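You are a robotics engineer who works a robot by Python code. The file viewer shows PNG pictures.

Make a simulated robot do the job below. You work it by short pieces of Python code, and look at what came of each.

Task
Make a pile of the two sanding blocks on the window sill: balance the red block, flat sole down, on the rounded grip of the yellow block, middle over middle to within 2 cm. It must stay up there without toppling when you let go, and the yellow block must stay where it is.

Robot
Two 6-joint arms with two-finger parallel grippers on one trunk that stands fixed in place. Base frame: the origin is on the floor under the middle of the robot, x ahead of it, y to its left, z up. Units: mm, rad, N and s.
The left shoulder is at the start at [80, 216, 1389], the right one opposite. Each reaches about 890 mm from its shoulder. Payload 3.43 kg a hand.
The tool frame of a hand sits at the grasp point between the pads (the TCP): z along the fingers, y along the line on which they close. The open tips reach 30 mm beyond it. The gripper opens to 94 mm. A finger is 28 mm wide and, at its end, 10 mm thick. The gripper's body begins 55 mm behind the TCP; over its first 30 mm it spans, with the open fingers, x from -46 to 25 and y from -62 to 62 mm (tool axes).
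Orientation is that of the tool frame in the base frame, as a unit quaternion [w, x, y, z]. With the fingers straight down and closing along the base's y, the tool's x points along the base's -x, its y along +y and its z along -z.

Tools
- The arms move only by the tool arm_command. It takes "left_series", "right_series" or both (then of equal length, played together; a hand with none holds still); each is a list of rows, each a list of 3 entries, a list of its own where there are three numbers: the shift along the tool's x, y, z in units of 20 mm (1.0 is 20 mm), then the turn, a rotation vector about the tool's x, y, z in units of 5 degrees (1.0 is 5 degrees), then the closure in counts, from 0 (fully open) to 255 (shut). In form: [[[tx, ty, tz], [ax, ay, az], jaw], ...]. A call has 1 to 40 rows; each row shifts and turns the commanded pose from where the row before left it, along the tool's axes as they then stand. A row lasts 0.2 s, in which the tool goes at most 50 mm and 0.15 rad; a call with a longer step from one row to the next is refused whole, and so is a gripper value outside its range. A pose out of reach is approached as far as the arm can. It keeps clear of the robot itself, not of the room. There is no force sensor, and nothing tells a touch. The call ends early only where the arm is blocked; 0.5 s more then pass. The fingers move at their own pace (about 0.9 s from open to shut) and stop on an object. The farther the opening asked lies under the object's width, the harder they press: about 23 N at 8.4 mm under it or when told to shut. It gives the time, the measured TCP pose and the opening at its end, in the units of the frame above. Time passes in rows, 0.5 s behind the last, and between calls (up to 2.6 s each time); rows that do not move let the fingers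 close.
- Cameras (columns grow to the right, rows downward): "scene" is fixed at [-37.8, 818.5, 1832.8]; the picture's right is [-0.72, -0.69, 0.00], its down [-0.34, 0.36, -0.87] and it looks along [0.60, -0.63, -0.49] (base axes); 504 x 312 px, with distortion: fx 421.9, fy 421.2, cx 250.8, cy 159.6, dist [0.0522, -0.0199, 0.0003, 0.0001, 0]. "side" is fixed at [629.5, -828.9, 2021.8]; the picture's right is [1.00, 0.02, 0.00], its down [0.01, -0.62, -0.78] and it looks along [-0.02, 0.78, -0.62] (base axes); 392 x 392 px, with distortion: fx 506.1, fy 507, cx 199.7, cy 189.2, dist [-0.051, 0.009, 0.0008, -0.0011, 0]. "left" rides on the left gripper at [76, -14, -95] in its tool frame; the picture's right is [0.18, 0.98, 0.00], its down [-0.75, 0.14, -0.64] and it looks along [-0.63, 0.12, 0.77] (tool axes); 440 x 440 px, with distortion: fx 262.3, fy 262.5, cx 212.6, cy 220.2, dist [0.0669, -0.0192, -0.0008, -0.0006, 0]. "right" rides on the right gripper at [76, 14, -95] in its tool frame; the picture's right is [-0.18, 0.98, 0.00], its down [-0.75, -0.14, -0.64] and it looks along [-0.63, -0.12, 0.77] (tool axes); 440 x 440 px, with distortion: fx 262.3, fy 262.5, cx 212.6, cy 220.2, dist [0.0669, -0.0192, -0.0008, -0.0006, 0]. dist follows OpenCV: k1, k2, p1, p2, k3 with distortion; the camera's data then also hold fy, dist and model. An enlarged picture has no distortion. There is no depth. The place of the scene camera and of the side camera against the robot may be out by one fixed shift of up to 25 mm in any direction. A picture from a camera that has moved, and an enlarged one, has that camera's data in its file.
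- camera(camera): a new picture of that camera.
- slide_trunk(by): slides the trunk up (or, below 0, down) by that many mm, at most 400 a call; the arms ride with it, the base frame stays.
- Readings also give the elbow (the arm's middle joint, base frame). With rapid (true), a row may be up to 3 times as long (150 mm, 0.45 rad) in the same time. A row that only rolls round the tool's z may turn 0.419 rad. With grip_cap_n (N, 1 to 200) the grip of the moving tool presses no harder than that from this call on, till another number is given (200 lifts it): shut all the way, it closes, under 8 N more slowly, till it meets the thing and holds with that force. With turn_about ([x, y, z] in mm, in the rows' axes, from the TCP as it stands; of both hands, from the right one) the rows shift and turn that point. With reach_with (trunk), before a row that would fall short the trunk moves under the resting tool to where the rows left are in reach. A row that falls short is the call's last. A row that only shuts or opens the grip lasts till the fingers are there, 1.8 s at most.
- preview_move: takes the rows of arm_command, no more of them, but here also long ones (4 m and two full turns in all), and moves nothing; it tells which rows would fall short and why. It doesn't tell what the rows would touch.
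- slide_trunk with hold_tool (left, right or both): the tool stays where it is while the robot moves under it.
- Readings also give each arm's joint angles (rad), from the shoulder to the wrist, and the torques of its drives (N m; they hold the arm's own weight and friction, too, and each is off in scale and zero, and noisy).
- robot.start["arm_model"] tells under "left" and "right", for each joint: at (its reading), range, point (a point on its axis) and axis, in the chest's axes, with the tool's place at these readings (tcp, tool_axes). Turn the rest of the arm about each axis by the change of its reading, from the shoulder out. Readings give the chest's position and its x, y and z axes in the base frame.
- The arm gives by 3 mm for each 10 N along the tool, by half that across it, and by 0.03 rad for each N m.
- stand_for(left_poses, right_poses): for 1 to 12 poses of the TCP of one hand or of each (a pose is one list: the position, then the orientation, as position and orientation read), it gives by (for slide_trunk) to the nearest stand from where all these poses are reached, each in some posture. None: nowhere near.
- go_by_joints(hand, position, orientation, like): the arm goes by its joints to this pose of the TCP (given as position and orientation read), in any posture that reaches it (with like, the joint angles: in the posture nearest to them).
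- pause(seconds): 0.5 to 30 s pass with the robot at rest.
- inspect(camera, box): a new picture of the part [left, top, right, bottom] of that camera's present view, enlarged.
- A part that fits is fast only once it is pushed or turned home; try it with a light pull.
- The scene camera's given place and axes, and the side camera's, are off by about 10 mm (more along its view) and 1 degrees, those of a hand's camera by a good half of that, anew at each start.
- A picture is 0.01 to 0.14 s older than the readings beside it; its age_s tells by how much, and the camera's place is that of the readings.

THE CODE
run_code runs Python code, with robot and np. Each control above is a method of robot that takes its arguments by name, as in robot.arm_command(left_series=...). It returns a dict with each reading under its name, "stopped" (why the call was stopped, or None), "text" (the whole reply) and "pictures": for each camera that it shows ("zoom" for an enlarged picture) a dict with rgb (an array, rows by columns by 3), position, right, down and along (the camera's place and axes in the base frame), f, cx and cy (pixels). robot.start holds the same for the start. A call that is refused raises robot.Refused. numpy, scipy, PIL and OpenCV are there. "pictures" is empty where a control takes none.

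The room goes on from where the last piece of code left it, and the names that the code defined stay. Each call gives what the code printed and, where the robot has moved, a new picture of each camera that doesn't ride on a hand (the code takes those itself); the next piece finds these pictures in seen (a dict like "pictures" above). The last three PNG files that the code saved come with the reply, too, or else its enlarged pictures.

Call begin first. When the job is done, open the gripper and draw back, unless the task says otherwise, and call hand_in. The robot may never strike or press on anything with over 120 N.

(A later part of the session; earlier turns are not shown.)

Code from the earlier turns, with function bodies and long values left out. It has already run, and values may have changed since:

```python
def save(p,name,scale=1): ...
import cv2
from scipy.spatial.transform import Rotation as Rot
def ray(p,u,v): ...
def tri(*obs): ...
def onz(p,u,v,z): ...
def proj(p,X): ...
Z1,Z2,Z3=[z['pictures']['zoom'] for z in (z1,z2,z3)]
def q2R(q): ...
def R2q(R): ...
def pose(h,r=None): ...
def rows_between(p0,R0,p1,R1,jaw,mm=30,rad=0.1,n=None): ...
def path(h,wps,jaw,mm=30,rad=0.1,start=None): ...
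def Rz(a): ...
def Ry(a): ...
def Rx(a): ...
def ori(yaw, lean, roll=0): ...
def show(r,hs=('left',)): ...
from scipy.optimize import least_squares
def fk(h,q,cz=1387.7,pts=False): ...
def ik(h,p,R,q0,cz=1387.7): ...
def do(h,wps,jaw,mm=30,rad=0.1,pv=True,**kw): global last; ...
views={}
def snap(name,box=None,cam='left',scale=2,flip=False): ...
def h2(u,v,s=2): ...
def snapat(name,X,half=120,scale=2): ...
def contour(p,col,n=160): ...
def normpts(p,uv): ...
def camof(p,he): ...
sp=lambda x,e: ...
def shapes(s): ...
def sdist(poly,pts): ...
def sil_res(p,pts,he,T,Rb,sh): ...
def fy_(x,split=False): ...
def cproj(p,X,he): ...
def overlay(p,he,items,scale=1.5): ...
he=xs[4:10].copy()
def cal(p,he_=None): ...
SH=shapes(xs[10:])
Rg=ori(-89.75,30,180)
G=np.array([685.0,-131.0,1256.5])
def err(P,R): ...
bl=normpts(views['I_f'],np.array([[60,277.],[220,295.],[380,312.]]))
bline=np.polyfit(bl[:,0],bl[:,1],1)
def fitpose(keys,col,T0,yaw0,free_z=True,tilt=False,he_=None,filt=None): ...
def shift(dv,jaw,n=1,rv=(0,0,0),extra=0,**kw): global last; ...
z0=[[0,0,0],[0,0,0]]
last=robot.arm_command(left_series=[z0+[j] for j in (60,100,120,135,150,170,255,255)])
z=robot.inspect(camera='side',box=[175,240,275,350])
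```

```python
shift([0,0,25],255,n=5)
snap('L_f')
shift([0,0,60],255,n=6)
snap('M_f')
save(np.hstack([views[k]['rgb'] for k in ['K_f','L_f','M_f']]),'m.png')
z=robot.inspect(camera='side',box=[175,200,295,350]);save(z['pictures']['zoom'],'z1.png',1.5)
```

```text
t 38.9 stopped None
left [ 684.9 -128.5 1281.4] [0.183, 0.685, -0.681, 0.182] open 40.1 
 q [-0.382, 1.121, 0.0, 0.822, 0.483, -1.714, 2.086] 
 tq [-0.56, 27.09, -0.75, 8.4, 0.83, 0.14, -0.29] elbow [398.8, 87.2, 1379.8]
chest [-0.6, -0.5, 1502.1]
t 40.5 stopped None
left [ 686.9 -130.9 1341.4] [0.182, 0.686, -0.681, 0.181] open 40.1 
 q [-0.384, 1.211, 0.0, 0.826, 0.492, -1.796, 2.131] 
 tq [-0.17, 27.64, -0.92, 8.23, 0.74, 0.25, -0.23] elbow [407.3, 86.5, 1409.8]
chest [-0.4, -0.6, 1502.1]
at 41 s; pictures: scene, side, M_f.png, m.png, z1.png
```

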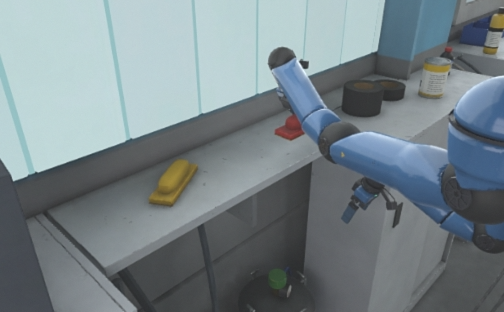

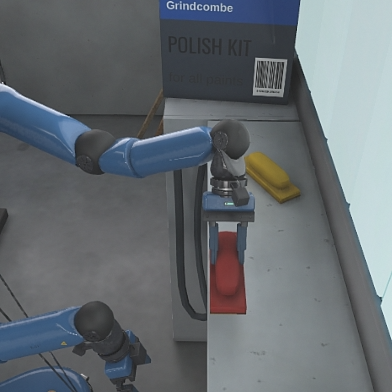

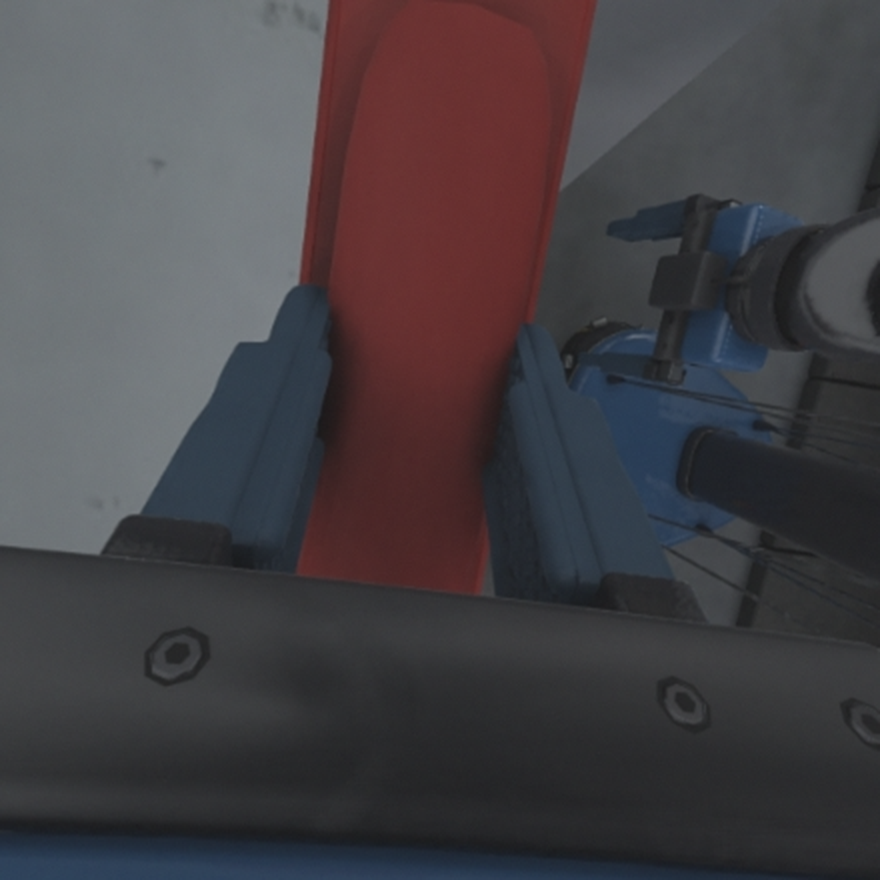

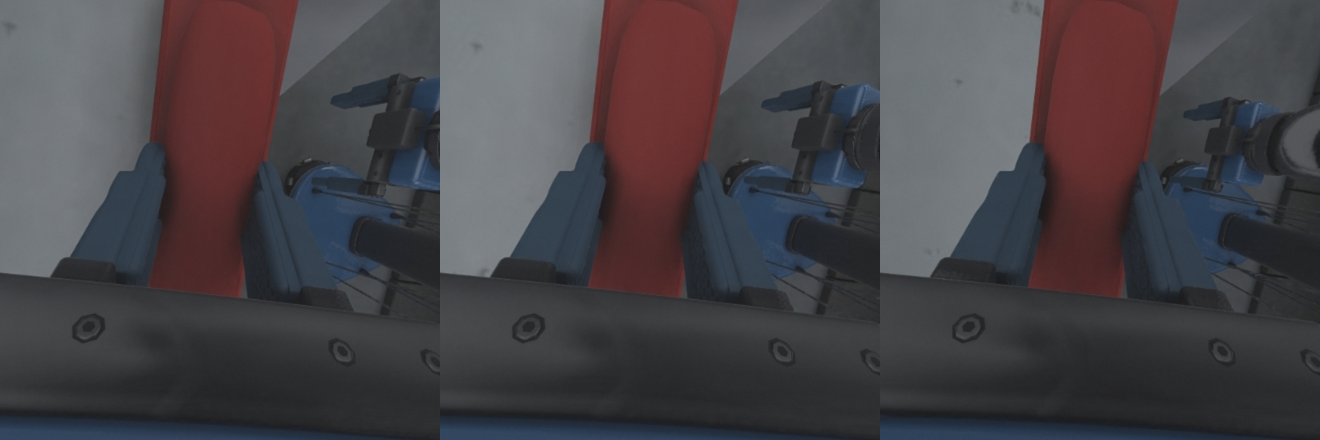

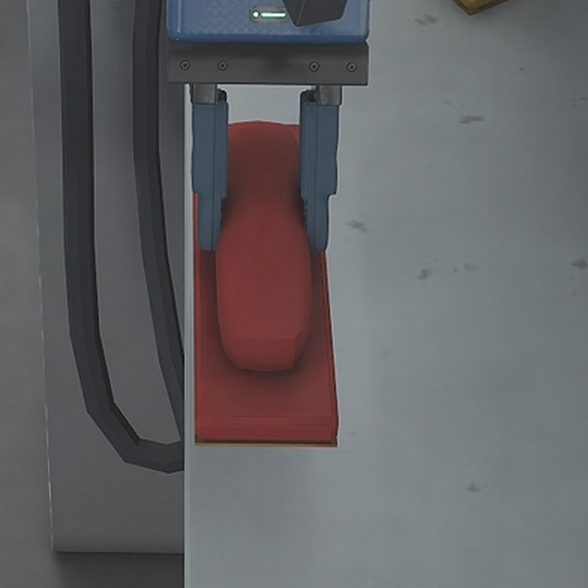

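```python
YAW=-44
Rp=ori(YAW,30,180);hd=np.array([np.cos(np.radians(YAW)),np.sin(np.radians(YAW)),0])
Y=np.array([810.3,268.4,1253.2])
PL=Y-11.3*hd+[0,0,55.5];print(PL)
W=[([745,50,1345],ori(-65,30,180)),(PL+[0,0,36],Rp)]
q=np.array(last['left_joint angles'])
for P,R in W+[(PL,Rp)]:
    q,e=ik('left',np.array(P),R,q,1503);print(q,e)
if do('left',W,255,mm=18,rad=.05):
    err(PL+[0,0,36],Rp)
    snap('N_f')
    z=robot.inspect(camera='scene',box=[130,130,230,215]);save(z['pictures']['zoom'],'z0.png',1.5)
    z=robot.inspect(camera='side',box=[220,110,320,210]);save(z['pictures']['zoom'],'z1.png',1.5)
```

```text
[ 802.17  276.25 1308.7 ]
[-0.12  1.11  0.    1.05  0.46 -1.84  2.32] 0.0
[ 0.2   1.26  0.    0.73  0.43 -1.66  2.28] 0.0
[ 0.2   1.2   0.    0.73  0.43 -1.62  2.26] 0.0
t 45.8 stopped None
left [ 799.   277.1 1343.2] [0.097, 0.896, -0.359, 0.242] open 40.1 
 q [0.202, 1.239, 0.0, 0.768, 0.431, -1.677, 2.293] 
 tq [-0.77, 28.08, -0.52, 8.65, 0.53, 0.26, -0.21] elbow [424.7, 289.7, 1421.6]
chest [1.2, 0.2, 1502.4]
err [-3.17  0.85 -1.5 ] [-0.16 -0.16  0.33]
at 46 s; pictures: scene, side, N_f.png, z0.png, z1.png
```

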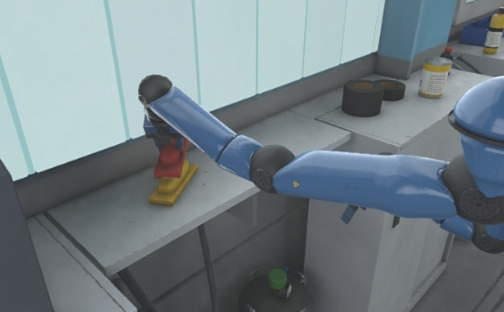

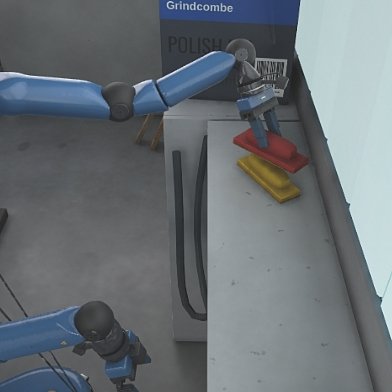

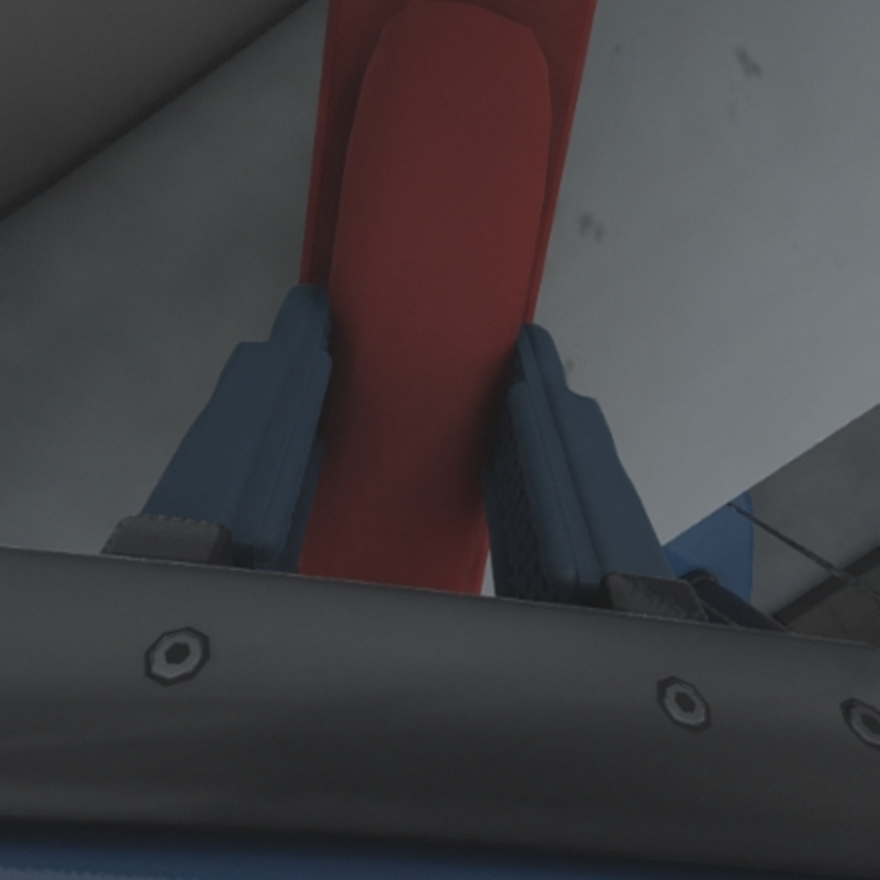

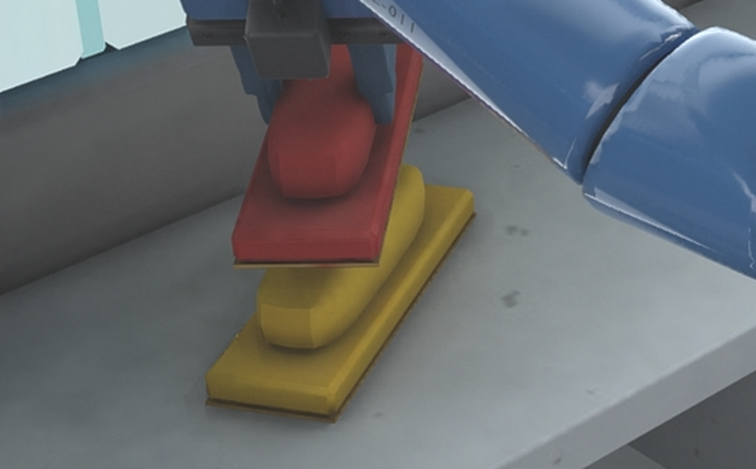

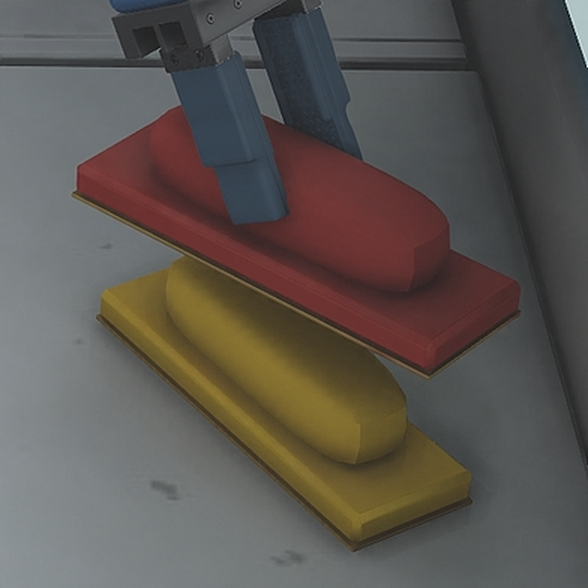

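```python
def zz(cam,box):
    return dict(robot.inspect(camera=cam,box=box)['pictures']['zoom'])
sc=zz('scene',[130,130,230,215]);sd=zz('side',[220,110,320,210])
Lh,Wh=100.2,33.3
def cor(T,Rb,sx,sy): return T+Rb@np.array([sx*Lh,sy*Wh,0])
TY=np.array([810.3,268.4,1201.0]);RY=Rz(-58.55);TR0=np.array([684.8,-142.1,1201]);RR0=Rz(-89.8)
obs={'scene':[(sc,h2(205,404,1.5),cor(TY,RY,-1,1)),(sc,h2(335,421,1.5),cor(TY,RY,-1,-1)),(sc,h2(476,215,1.5),cor(TY,RY,1,-1)),
   (Z2,(205,204),cor(TR0,RR0,-1,-1)),(Z2,(325,139),cor(TR0,RR0,1,-1)),(Z2,(153,182),cor(TR0,RR0,-1,1))],
 'side':[(sd,h2(96,319,1.5),cor(TY,RY,-1,-1)),(sd,h2(355,551,1.5),cor(TY,RY,1,-1)),(sd,h2(472,502,1.5),cor(TY,RY,1,1)),
   (views['sideK'],h2(205,542,1.5),cor(TR0,RR0,1,-1)),(views['sideK'],h2(389,543,1.5),cor(TR0,RR0,1,1))]}
CE={}
for k,ob in obs.items():
    f=lambda x:np.r_[np.concatenate([(cproj(p,X,x)[0]-uv)*(1 if (p is sc or p is sd) else .5) for p,uv,X in ob]),x[:3]/40,x[3:]/2]
    s=least_squares(f,np.zeros(6));CE[k]=s.x;print(k,s.x,s.fun)
def fitred(ob,T0,yaw):
    def Rb(x): return Rz(x[3])@Ry(x[4])@Rx(x[5])
    f=lambda x:np.concatenate([cproj(p,cor(x[:3],Rb(x),*sg),CE[k])[0]-uv for k,p,uv,sg in ob])
    s=least_squares(f,np.r_[T0,yaw,0,0]);print('red',s.x,'res',s.fun);print('rel to yellow (along,across,up)',RY.T@(s.x[:3]-TY));return s.x
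fitred([('scene',sc,h2(233,265,1.5),(-1,1)),('scene',sc,h2(379,267,1.5),(-1,-1)),('side',sd,h2(72,195,1.5),(-1,-1)),('side',sd,h2(429,378,1.5),(1,-1)),('side',sd,h2(521,314,1.5),(1,1))],TY+[0,0,88],-44)
P,R=pose('left');print('by kinematics',P+11.3*hd-[0,0,55.5],RY.T@(P+11.3*hd-[0,0,55.5]-TY))
```

```text
scene [ -5.67  14.1  -17.25   1.03  -0.53  -0.11] [-0.5  -0.22  0.28  0.27  0.44 -0.03 -0.27  0.23 -0.3  -0.3   0.09 -0.03
 -0.14  0.35 -0.43  0.52 -0.27 -0.06]
side [ 17.77 -20.82   2.06  -0.38   0.26   0.52] [-0.02 -0.13 -1.01  0.53  0.91 -0.26 -0.03 -0.18  0.27 -0.09  0.44 -0.52
  0.05 -0.19  0.13  0.26]
red [ 809.06  269.47 1285.99  -43.84   -0.67   -0.24] res [-1.2   0.97 -0.42 -2.47 -0.85  1.7  -0.55  0.71 -0.03 -0.8 ]
rel to yellow (along,across,up) [-1.56 -0.49 84.99]
by kinematics [ 807.13  269.25 1287.7 ] [-2.38 -2.26 86.7 ]
at 46 s; pictures: 085_zoom.png, 086_zoom.png
```

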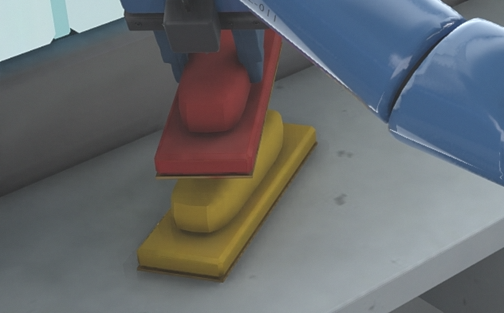

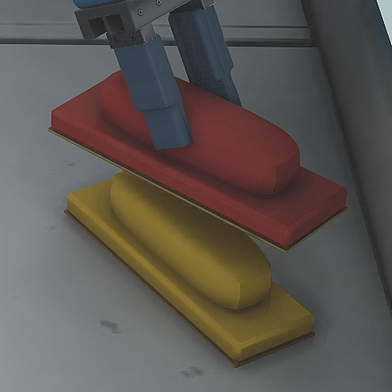

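```python
shift([2.1,-1.1,-26],255,n=6)
P,R=pose('left');print('by kinematics',RY.T@(P+11.3*hd-[0,0,55.5]-TY));err(PL,Rp)
sc=zz('scene',[135,140,225,212]);sd=zz('side',[225,125,315,215])
save(sc,'z0.png',2);save(sd,'z1.png',2)
```

```text
t 47.4 stopped None
left [ 802.5  275.8 1315.2] [0.097, 0.896, -0.359, 0.242] open 40.1 
 q [0.201, 1.208, 0.0, 0.749, 0.428, -1.63, 2.274] 
 tq [0.25, 28.03, -0.14, 8.52, 0.64, 0.28, -0.26] elbow [424.7, 286.9, 1408.6]
chest [0.1, -0.4, 1503.4]
by kinematics [ 0.56  0.05 58.7 ]
err [ 0.33 -0.45  6.5 ] [-0.16 -0.16  0.33]
at 47 s; pictures: scene, side, z0.png, z1.png
```

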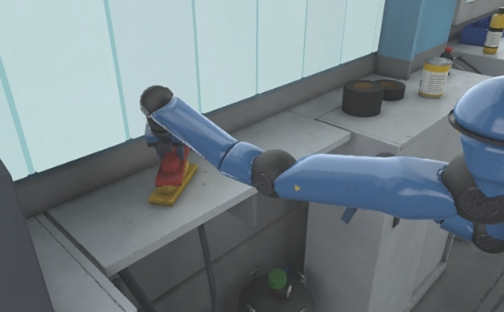

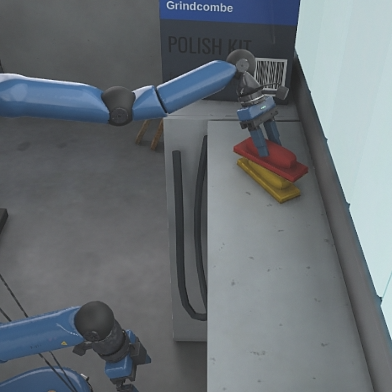

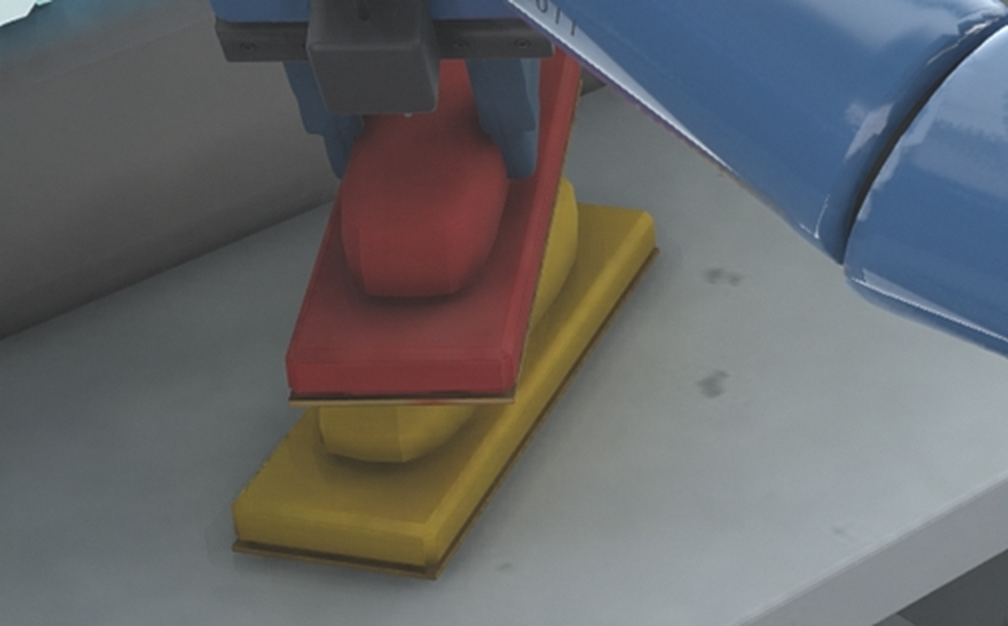

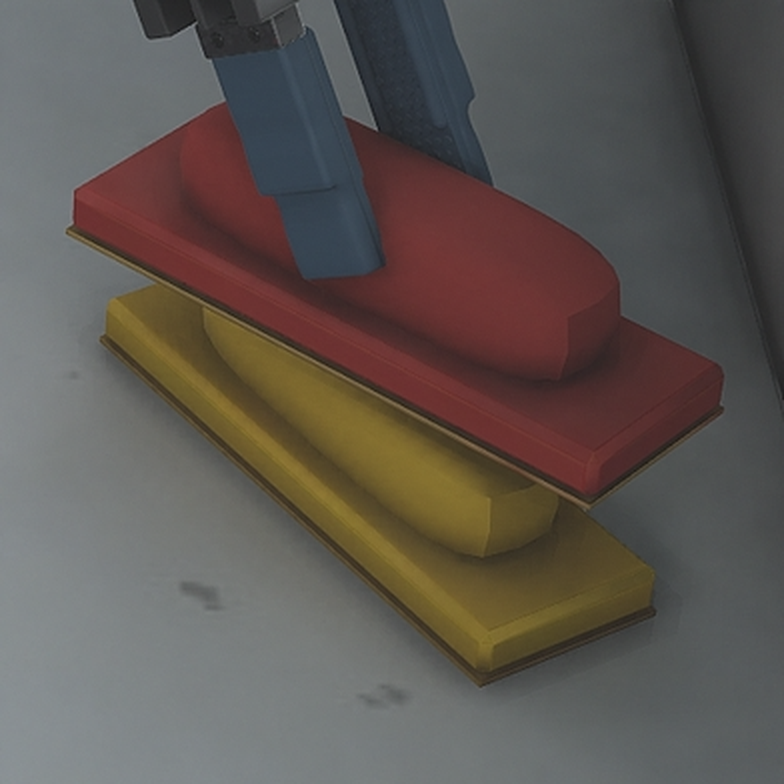

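```python
obs['scene'][:3]=[(sc,h2(232,551),cor(TY,RY,-1,1)),(sc,h2(437,579),cor(TY,RY,-1,-1)),(sc,h2(659,252),cor(TY,RY,1,-1))]
obs['side'][:3]=[(sd,h2(99,341),cor(TY,RY,-1,-1)),(sd,h2(481,687),cor(TY,RY,1,-1)),(sd,h2(656,614),cor(TY,RY,1,1))]
for k,ob in obs.items():
    f=lambda x:np.r_[np.concatenate([(cproj(p,X,x)[0]-uv)*(1 if (p is sc or p is sd) else .5) for p,uv,X in ob]),x[:3]/40,x[3:]/2]
    s=least_squares(f,np.zeros(6));CE[k]=s.x;print(k,s.x,s.fun)
fitred([('scene',sc,h2(289,404),(-1,1)),('scene',sc,h2(514,404),(-1,-1)),('side',sd,h2(66,232),(-1,-1)),('side',sd,h2(588,509),(1,-1)),('side',sd,h2(724,410),(1,1))],TY+[0,0,58],-44)
# track picture motion of red block
def track(a,b,box):
    l,t,r,bt=box
    A=cv2.cvtColor(a['rgb'],cv2.COLOR_RGB2GRAY).astype(np.float32);B=cv2.cvtColor(b['rgb'],cv2.COLOR_RGB2GRAY).astype(np.float32)
    A=a['rgb'][...,0].astype(np.float32)-a['rgb'][...,1]+A;B=b['rgb'][...,0].astype(np.float32)-b['rgb'][...,1]+B
    m=cv2.matchTemplate(B,A[t:bt,l:r],cv2.TM_CCOEFF_NORMED);_,_,_,(x,y)=cv2.minMaxLoc(m)
    Wm=np.array([[1,0,x],[0,1,y]],np.float32)
    _,Wm=cv2.findTransformECC(A[t:bt,l:r].copy(),B,Wm,cv2.MOTION_TRANSLATION,(3,50,1e-5),None,3)
    return np.array([Wm[0,2]-l,Wm[1,2]-t])
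sd0=sd
BX={'redL':(25,85,75,122),'redR':(335,170,375,215),'finger':(95,5,160,60),'yel':(225,300,335,350)}
for i in range(2):
    shift([0,0,-2],255)
    s_=zz('side',[225,125,315,215]);print({k:track(sd0,s_,b) for k,b in BX.items()})
save(s_,'z1.png',2)
```

```text
scene [ -5.85   8.39 -17.78   0.79  -0.52  -0.16] [-0.45 -0.07  0.26  0.08  0.36 -0.03 -0.28  0.37 -0.28 -0.38  0.11  0.
 -0.15  0.21 -0.44  0.39 -0.26 -0.08]
side [ 14.84 -23.64   1.12  -0.52   0.39   0.37] [-0.06 -0.06 -0.59  0.32  0.59 -0.17 -0.02 -0.22  0.16  0.    0.37 -0.59
  0.03 -0.26  0.19  0.19]
red [ 810.71  267.19 1260.44  -43.91   -0.63    0.08] res [-1.4   0.43  0.36 -1.38 -0.54  1.17 -0.27  0.22 -0.16 -0.28]
rel to yellow (along,across,up) [ 1.25 -0.28 59.44]
t 47.8 stopped None
left [ 802.8  275.6 1313.4] [0.098, 0.896, -0.36, 0.242] open 40.1 
 q [0.201, 1.203, 0.0, 0.754, 0.428, -1.628, 2.272] 
 tq [0.0, 27.55, -0.18, 8.69, 0.62, 0.31, -0.27] elbow [423.8, 288.8, 1407.2]
chest [-0.0, -0.2, 1503.4]
{'redL': array([-0.37,  2.62], dtype=float32), 'redR': array([-0.72,  2.43], dtype=float32), 'finger': array([-0.66,  2.7 ], dtype=float32), 'yel': array([-0.  ,  0.01], dtype=float32)}
t 48.4 stopped None
left [ 802.8  276.4 1312.1] [0.098, 0.895, -0.361, 0.241] open 40.1 
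 q [0.201, 1.199, 0.0, 0.75, 0.428, -1.625, 2.271] 
 tq [-0.37, 28.51, -0.29, 8.7, 0.62, 0.32, -0.25] elbow [423.6, 283.6, 1404.0]
chest [0.1, -0.3, 1503.4]
{'redL': array([-0.26,  5.55], dtype=float32), 'redR': array([-0.98,  5.55], dtype=float32), 'finger': array([-0.53,  6.06], dtype=float32), 'yel': array([-0.01,  0.02], dtype=float32)}
at 48 s; pictures: scene, side, z1.png
```

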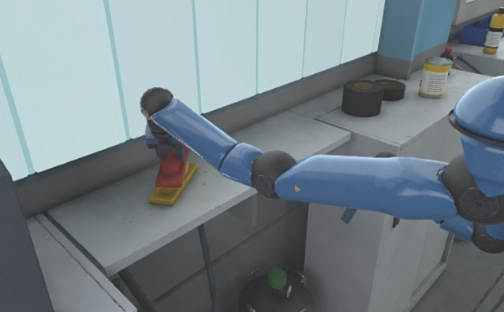

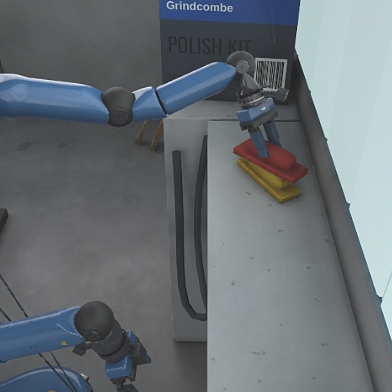

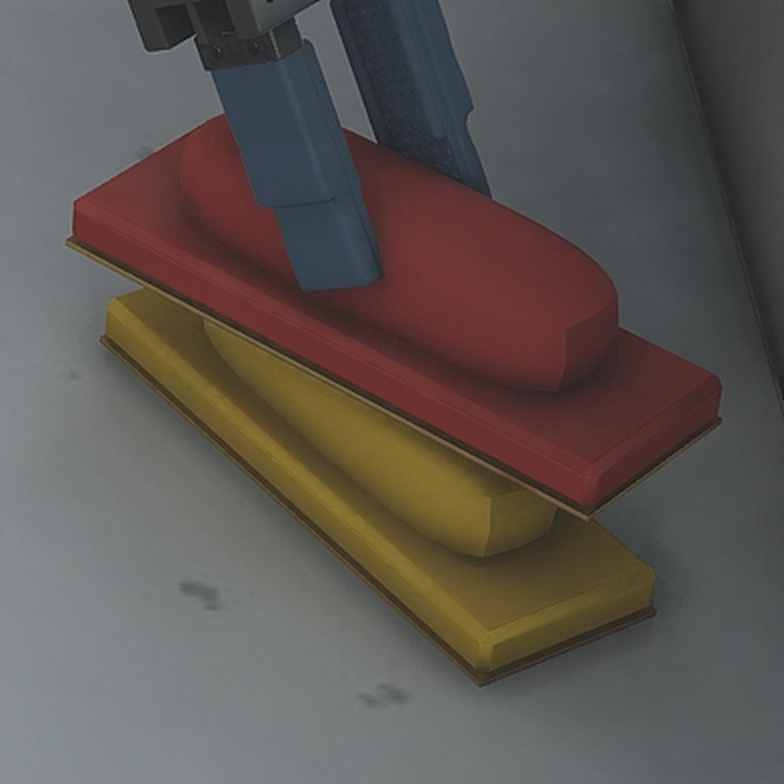

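```python
prev=5.55
for i in range(6):
    shift([0,0,-1.2],255,extra=1)
    s_=zz('side',[225,125,315,215]);t={k:track(sd0,s_,b) for k,b in BX.items()};print(t)
    cur=(t['redL'][1]+t['redR'][1])/2;print('   step px',cur-prev)
    if cur-prev<0.7: break
    prev=cur
save(s_,'z1.png',2);snap('O_f')
```

```text
t 49.2 stopped None
left [ 801.7  276.4 1310.1] [0.098, 0.895, -0.361, 0.241] open 40.1 
 q [0.201, 1.199, 0.0, 0.749, 0.428, -1.621, 2.269] 
 tq [0.03, 28.51, -0.83, 8.88, 0.61, 0.33, -0.23] elbow [423.6, 283.6, 1404.0]
chest [0.1, -0.3, 1503.4]
{'redL': array([0.25, 6.79], dtype=float32), 'redR': array([-0.81,  6.68], dtype=float32), 'finger': array([-0.23,  7.36], dtype=float32), 'yel': array([-0.03,  0.03], dtype=float32)}
   step px 1.1853704
t 49.7 stopped None
left [ 802.   276.3 1310.8] [0.098, 0.895, -0.361, 0.241] open 40.1 
 q [0.201, 1.199, 0.0, 0.749, 0.428, -1.621, 2.271] 
 tq [-0.6, 27.7, -0.05, 9.37, 0.59, 0.32, -0.26] elbow [423.6, 283.6, 1404.0]
chest [-0.0, -0.3, 1503.4]
{'redL': array([0.18, 7.61], dtype=float32), 'redR': array([-0.89,  7.63], dtype=float32), 'finger': array([-0.27,  8.15], dtype=float32), 'yel': array([-0.03,  0.03], dtype=float32)}
   step px 0.8809891
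t 50.2 stopped None
left [ 802.7  276.4 1309.4] [0.098, 0.895, -0.361, 0.241] open 40.1 
 q [0.201, 1.199, 0.0, 0.744, 0.428, -1.618, 2.267] 
 tq [-0.09, 27.48, -0.07, 9.23, 0.66, 0.29, -0.26] elbow [423.6, 283.6, 1404.0]
chest [-0.0, -0.3, 1503.4]
{'redL': array([0.24, 9.03], dtype=float32), 'redR': array([-1.12,  9.11], dtype=float32), 'finger': array([-0.27,  9.7 ], dtype=float32), 'yel': array([-0.02,  0.04], dtype=float32)}
   step px 1.4525795
t 51.2 stopped None
left [ 802.3  276.4 1309.4] [0.096, 0.896, -0.36, 0.243] open 40.1 
 q [0.202, 1.194, 0.0, 0.754, 0.428, -1.62, 2.267] 
 tq [0.37, 24.35, 0.04, 8.0, 0.31, -0.35, -0.25] elbow [424.9, 287.7, 1405.2]
chest [-0.0, -0.5, 1503.4]
{'redL': array([-0.23,  9.08], dtype=float32), 'redR': array([-1.61,  8.96], dtype=float32), 'finger': array([-0.89,  9.87], dtype=float32), 'yel': array([-0.08,  0.13], dtype=float32)}
   step px -0.052913666
at 51 s; pictures: scene, side, z1.png, O_f.png
```

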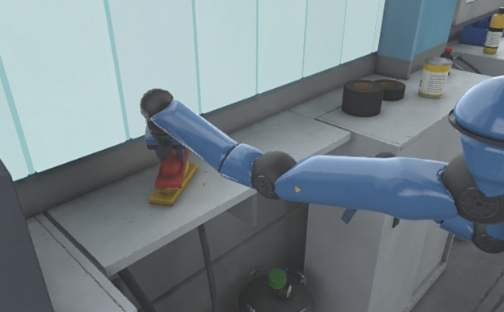

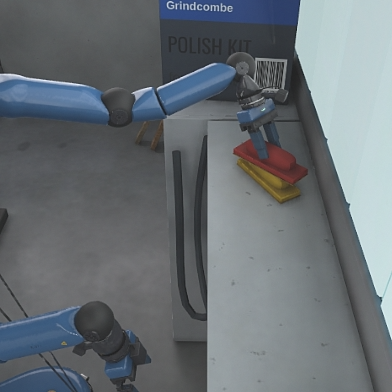

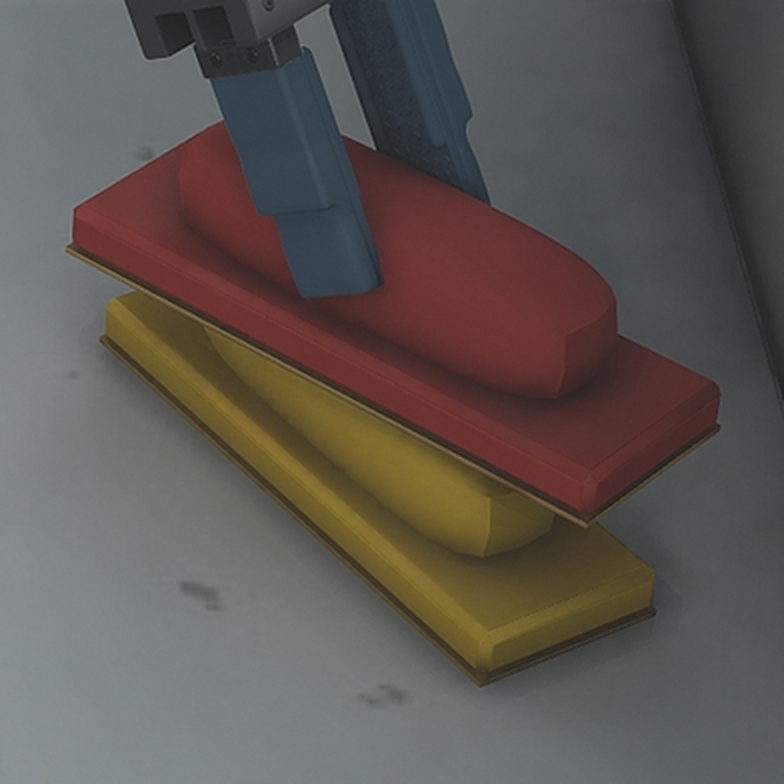

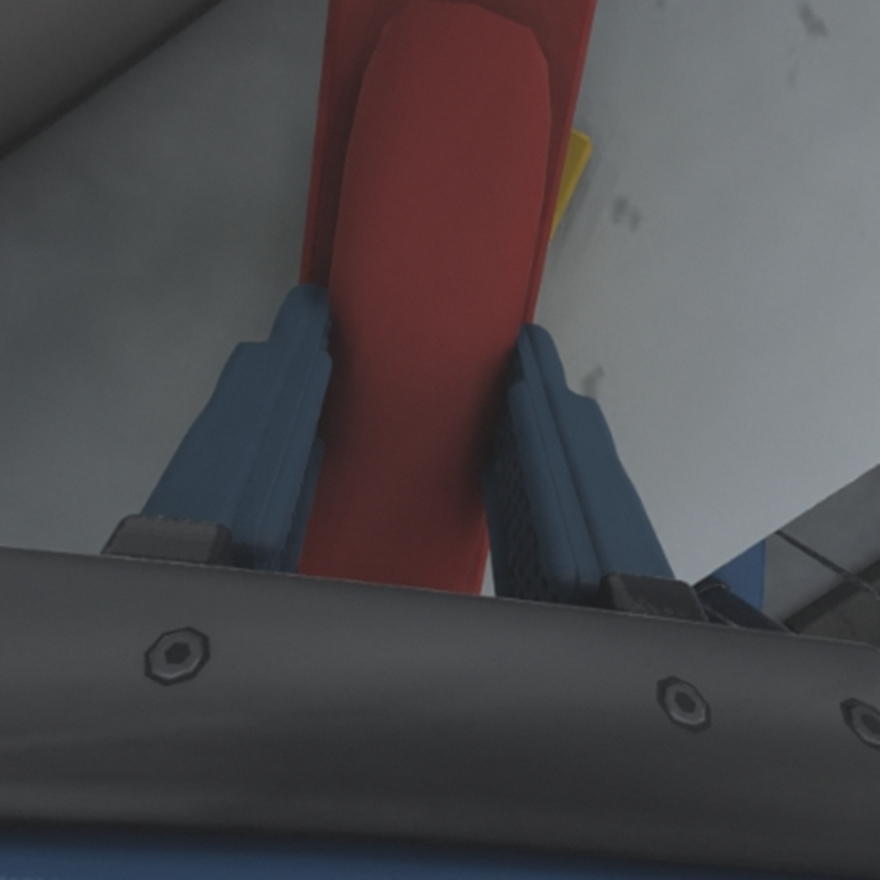

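```python
sd1=s_
last=robot.arm_command(left_series=[z0+[j] for j in (165,155,145,135,125,115)]);show(last)
s_=zz('side',[225,125,315,215]);print({k:track(sd1,s_,b) for k,b in BX.items()})
last=robot.pause(seconds=2)
s_=zz('side',[225,125,315,215]);print({k:track(sd1,s_,b) for k,b in BX.items()})
save(s_,'z1.png',2);sc=zz('scene',[135,140,225,212]);save(sc,'z0.png',2);snap('P_f')
```

```text
t 53.0 stopped None
left [ 801.1  275.8 1308.1] [0.096, 0.896, -0.36, 0.241] open 51.4 
 q [0.201, 1.196, 0.0, 0.747, 0.426, -1.62, 2.264] 
 tq [-0.64, 25.98, -0.09, 7.9, 0.5, 0.13, -0.25] elbow [425.6, 285.9, 1404.8]
chest [1.1, 1.1, 1502.9]
{'redL': array([-0.11, -0.72], dtype=float32), 'redR': array([-0.65,  1.85], dtype=float32), 'finger': array([-8.18,  5.71], dtype=float32), 'yel': array([ 0. , -0.1], dtype=float32)}
{'redL': array([-0.1 , -0.68], dtype=float32), 'redR': array([-0.63,  1.87], dtype=float32), 'finger': array([-7.74,  5.4 ], dtype=float32), 'yel': array([-0.  , -0.11], dtype=float32)}
at 55 s; pictures: scene, side, z1.png, z0.png, P_f.png
```

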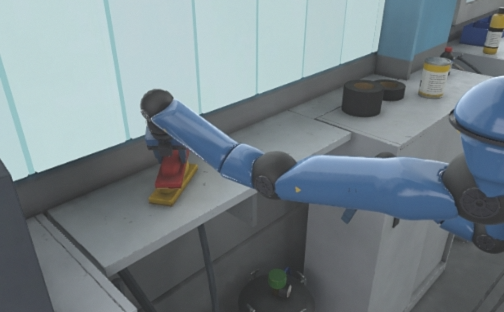

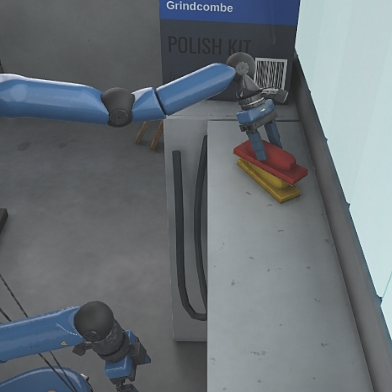

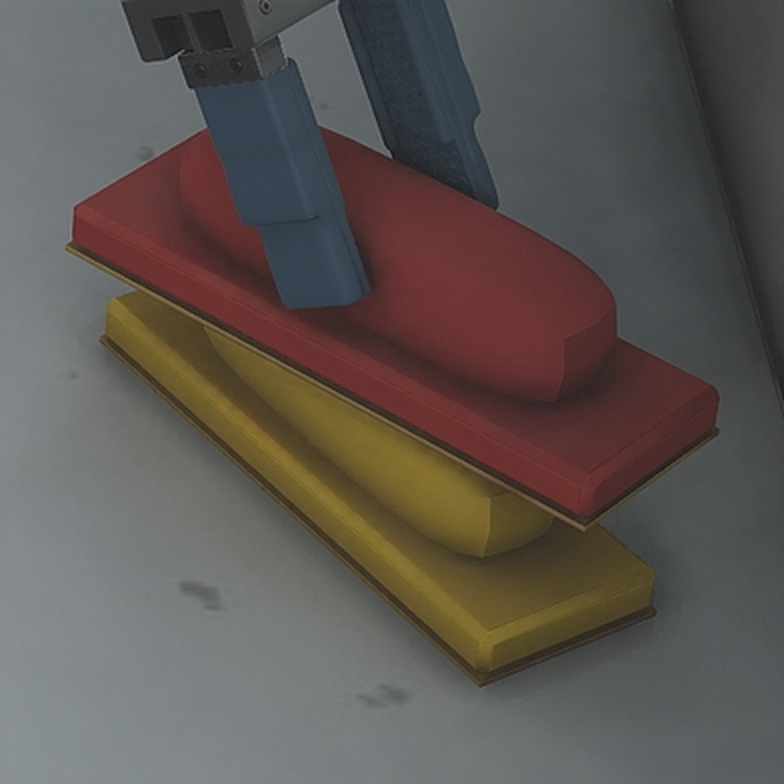

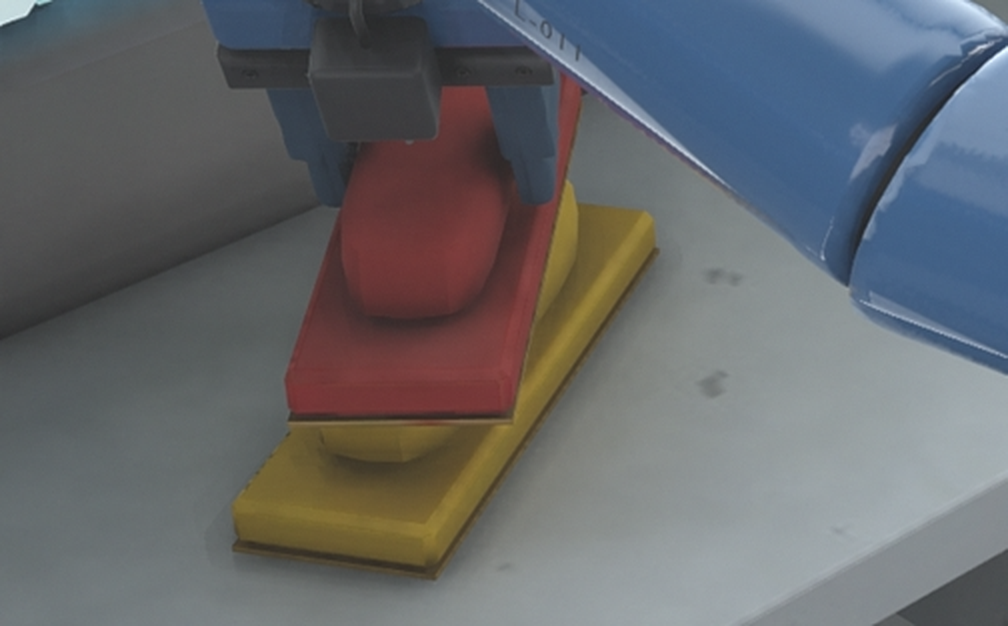

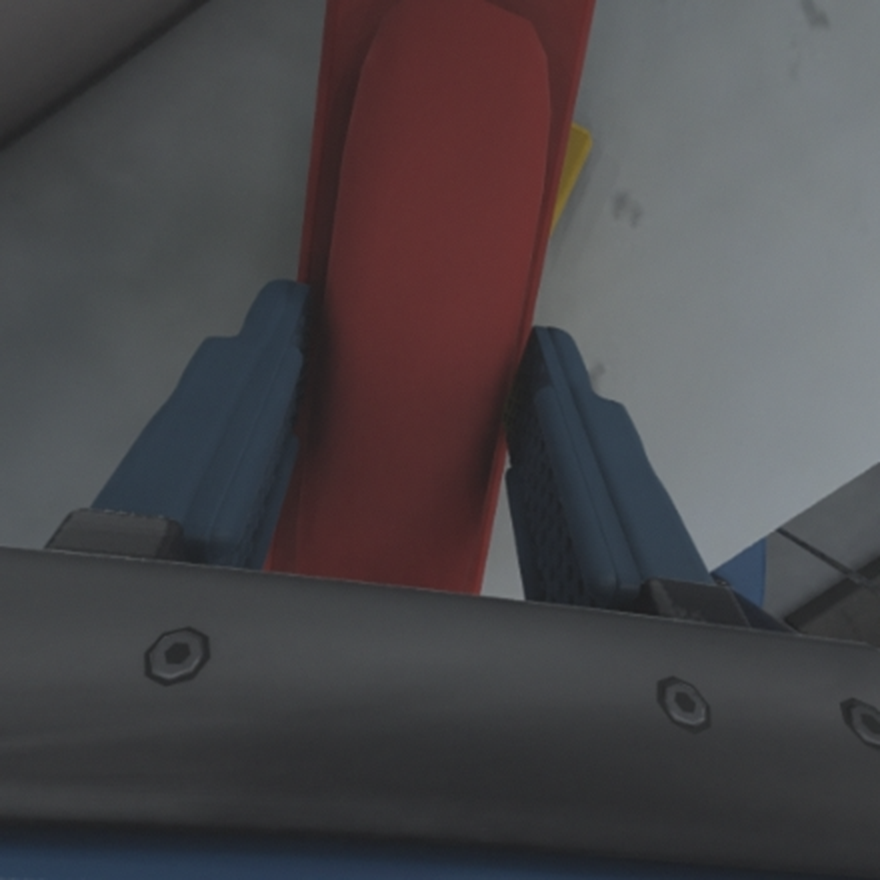

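```python
sd2=s_
last=robot.arm_command(left_series=[z0+[j] for j in (90,60,30,0)]);show(last)
s_=zz('side',[225,125,315,215]);print({k:track(sd2,s_,BX[k]) for k in ('redL','redR','yel')})
shift([-8,8,45],0,n=6)
shift([-15,10,45],0,n=4)
s_=zz('side',[225,125,315,215]);print({k:track(sd2,s_,BX[k]) for k in ('redL','redR','yel')})
save(s_,'z1.png',2);sc=zz('scene',[135,140,225,212]);save(sc,'z0.png',2);snap('Q_f')
fitpose(['Q_f'],'r',[810,268,1258],-44,True)
```

```text
t 56.8 stopped None
left [ 801.1  276.1 1308.5] [0.097, 0.896, -0.362, 0.24] open 93.8 
 q [0.202, 1.197, 0.0, 0.745, 0.426, -1.621, 2.264] 
 tq [-0.66, 27.04, -0.21, 8.1, 0.43, 0.21, -0.23] elbow [425.6, 285.9, 1404.8]
chest [1.0, 1.2, 1502.9]
{'redL': array([-0.53,  0.33], dtype=float32), 'redR': array([ 0.07, -0.13], dtype=float32), 'yel': array([0.05, 0.  ], dtype=float32)}
t 58.5 stopped None
left [ 793.2  283.4 1353.1] [0.097, 0.896, -0.362, 0.24] open 93.8 
 q [0.215, 1.239, 0.0, 0.801, 0.435, -1.714, 2.293] 
 tq [-0.14, 26.82, -0.74, 7.04, 0.45, 0.1, -0.28] elbow [428.1, 294.0, 1418.6]
chest [1.1, 1.2, 1502.9]
t 60.3 stopped None
left [ 779.6  295.1 1397.9] [0.097, 0.896, -0.362, 0.24] open 93.8 
 q [0.237, 1.272, 0.0, 0.883, 0.452, -1.826, 2.327] 
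 tq [-0.38, 26.2, -0.03, 7.23, 0.3, 0.2, -0.32] elbow [426.7, 297.6, 1431.9]
chest [1.1, 1.2, 1502.9]
{'redL': array([ 0.42, -0.46], dtype=float32), 'redR': array([-0.07, -0.19], dtype=float32), 'yel': array([0.05, 0.03], dtype=float32)}
fit [ 810.24  268.91 1257.29  -44.19    0.      0.  ] rms 0.41 n 199
at 60 s; pictures: scene, side, z1.png, z0.png, Q_f.png
```

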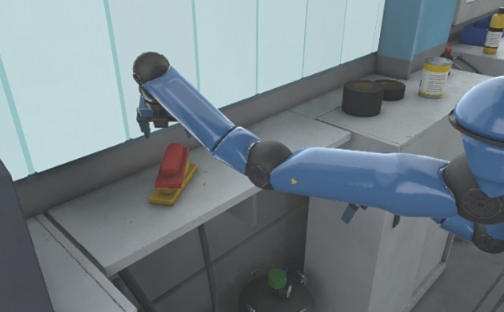

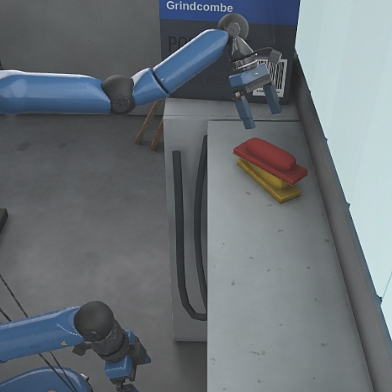

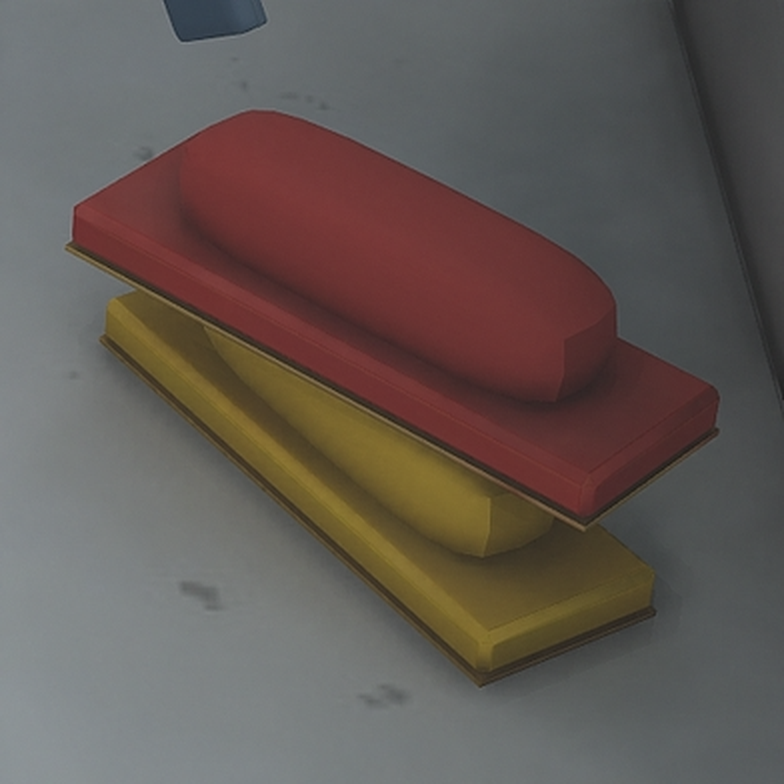

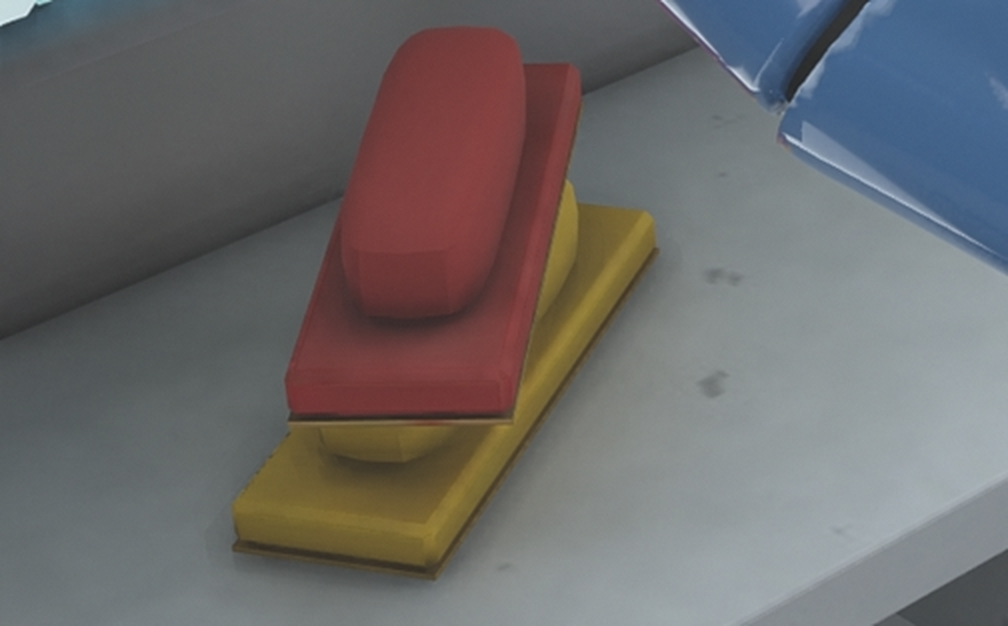

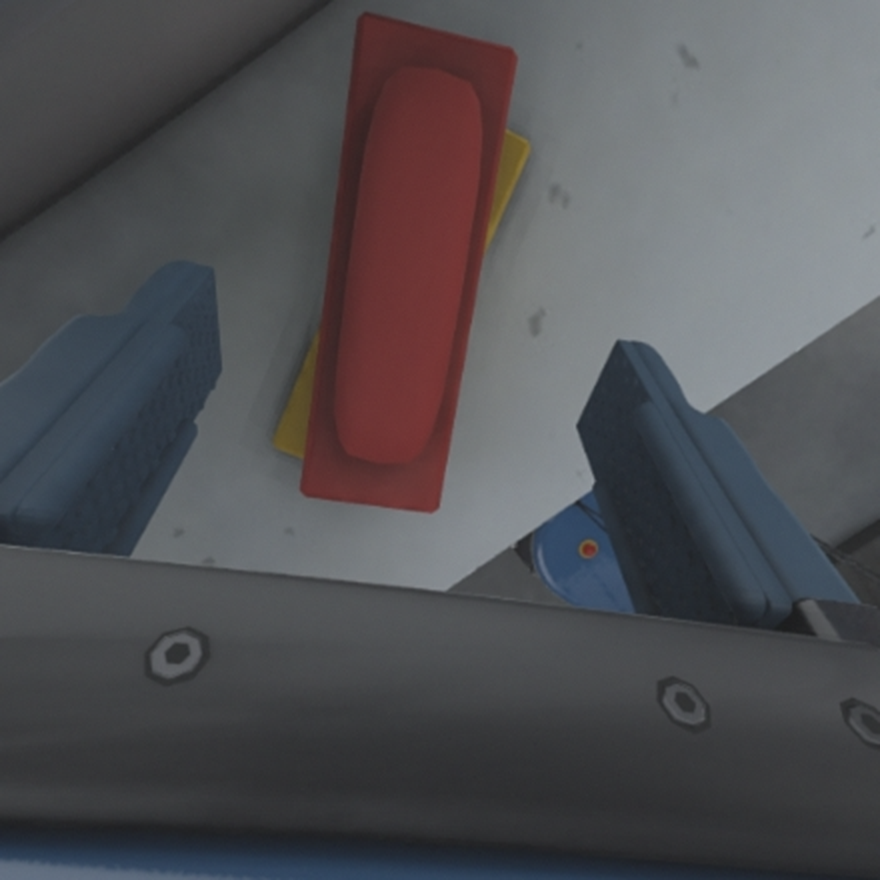

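```python
sd3=s_
do('left',[([720,310,1410],ori(-35,42,180)),([640,290,1400],ori(-15,52,180))],0,mm=20)
last=robot.pause(seconds=15)
s_=zz('side',[225,125,315,215]);print({k:track(sd3,s_,BX[k]) for k in ('redL','redR','yel')})
print('yellow vs before placing',track(sd0,s_,BX['yel']))
s2=zz('scene',[135,140,225,212])
save(s_,'z1.png',2);save(s2,'z0.png',1.5)
```

```text
t 62.7 stopped None
left [ 639.5  290.  1400.3] [0.058, 0.891, -0.116, 0.434] open 93.8 
 q [0.281, 0.696, 0.0, 2.042, 0.442, -1.876, 2.93] 
 tq [-0.37, 19.48, -0.51, 4.17, 0.21, 0.6, -0.28] elbow [331.8, 286.4, 1249.5]
chest [1.3, 1.0, 1502.9]
{'redL': array([ 0.7 , -0.76], dtype=float32), 'redR': array([ 0.12, -0.05], dtype=float32), 'yel': array([-0.  , -0.06], dtype=float32)}
yellow vs before placing [-0.09  0.01]
at 78 s; pictures: scene, side, z1.png, z0.png
```

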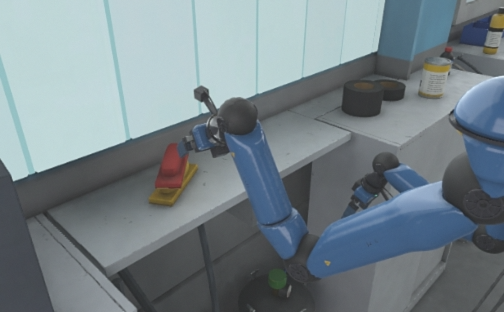

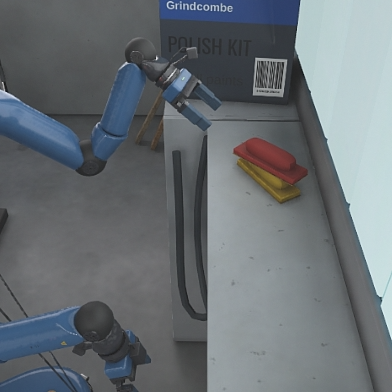

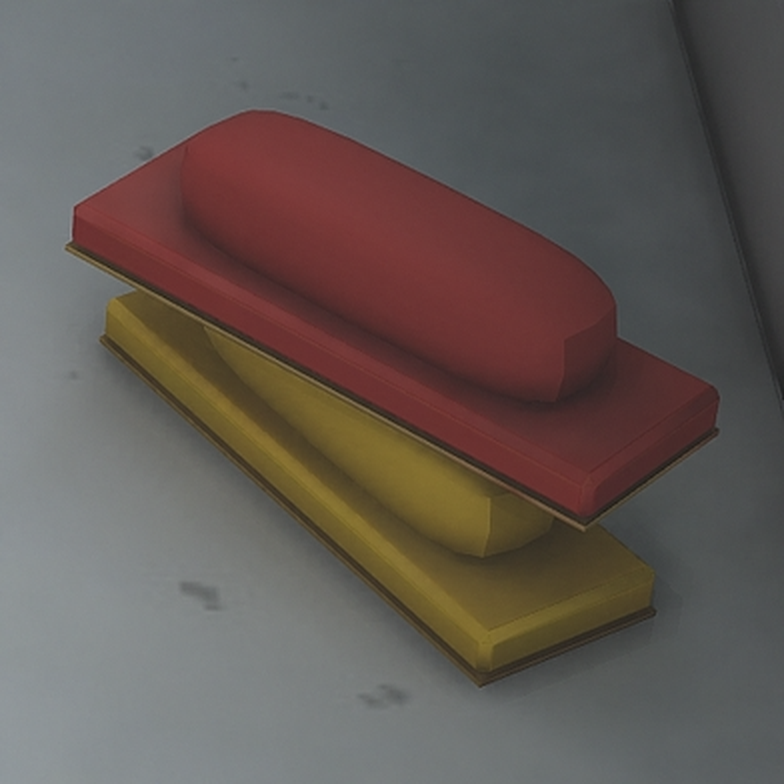

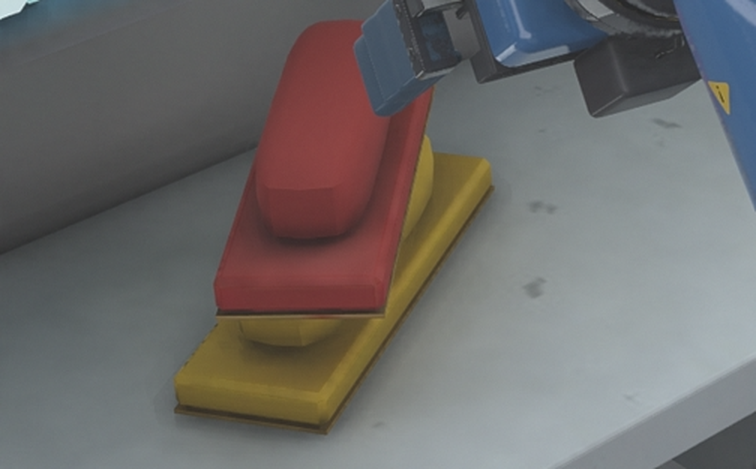

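```python
sd4=s_
last=robot.pause(seconds=20)
s_=zz('side',[225,125,315,215]);print({k:track(sd4,s_,BX[k]) for k in ('redL','redR','yel')})
save(s_,'z1.png',1.5)
```

```text
{'redL': array([ 0.03, -0.05], dtype=float32), 'redR': array([ 0.03, -0.1 ], dtype=float32), 'yel': array([ 0.03, -0.03], dtype=float32)}
at 98 s; pictures: scene, side, z1.png
```

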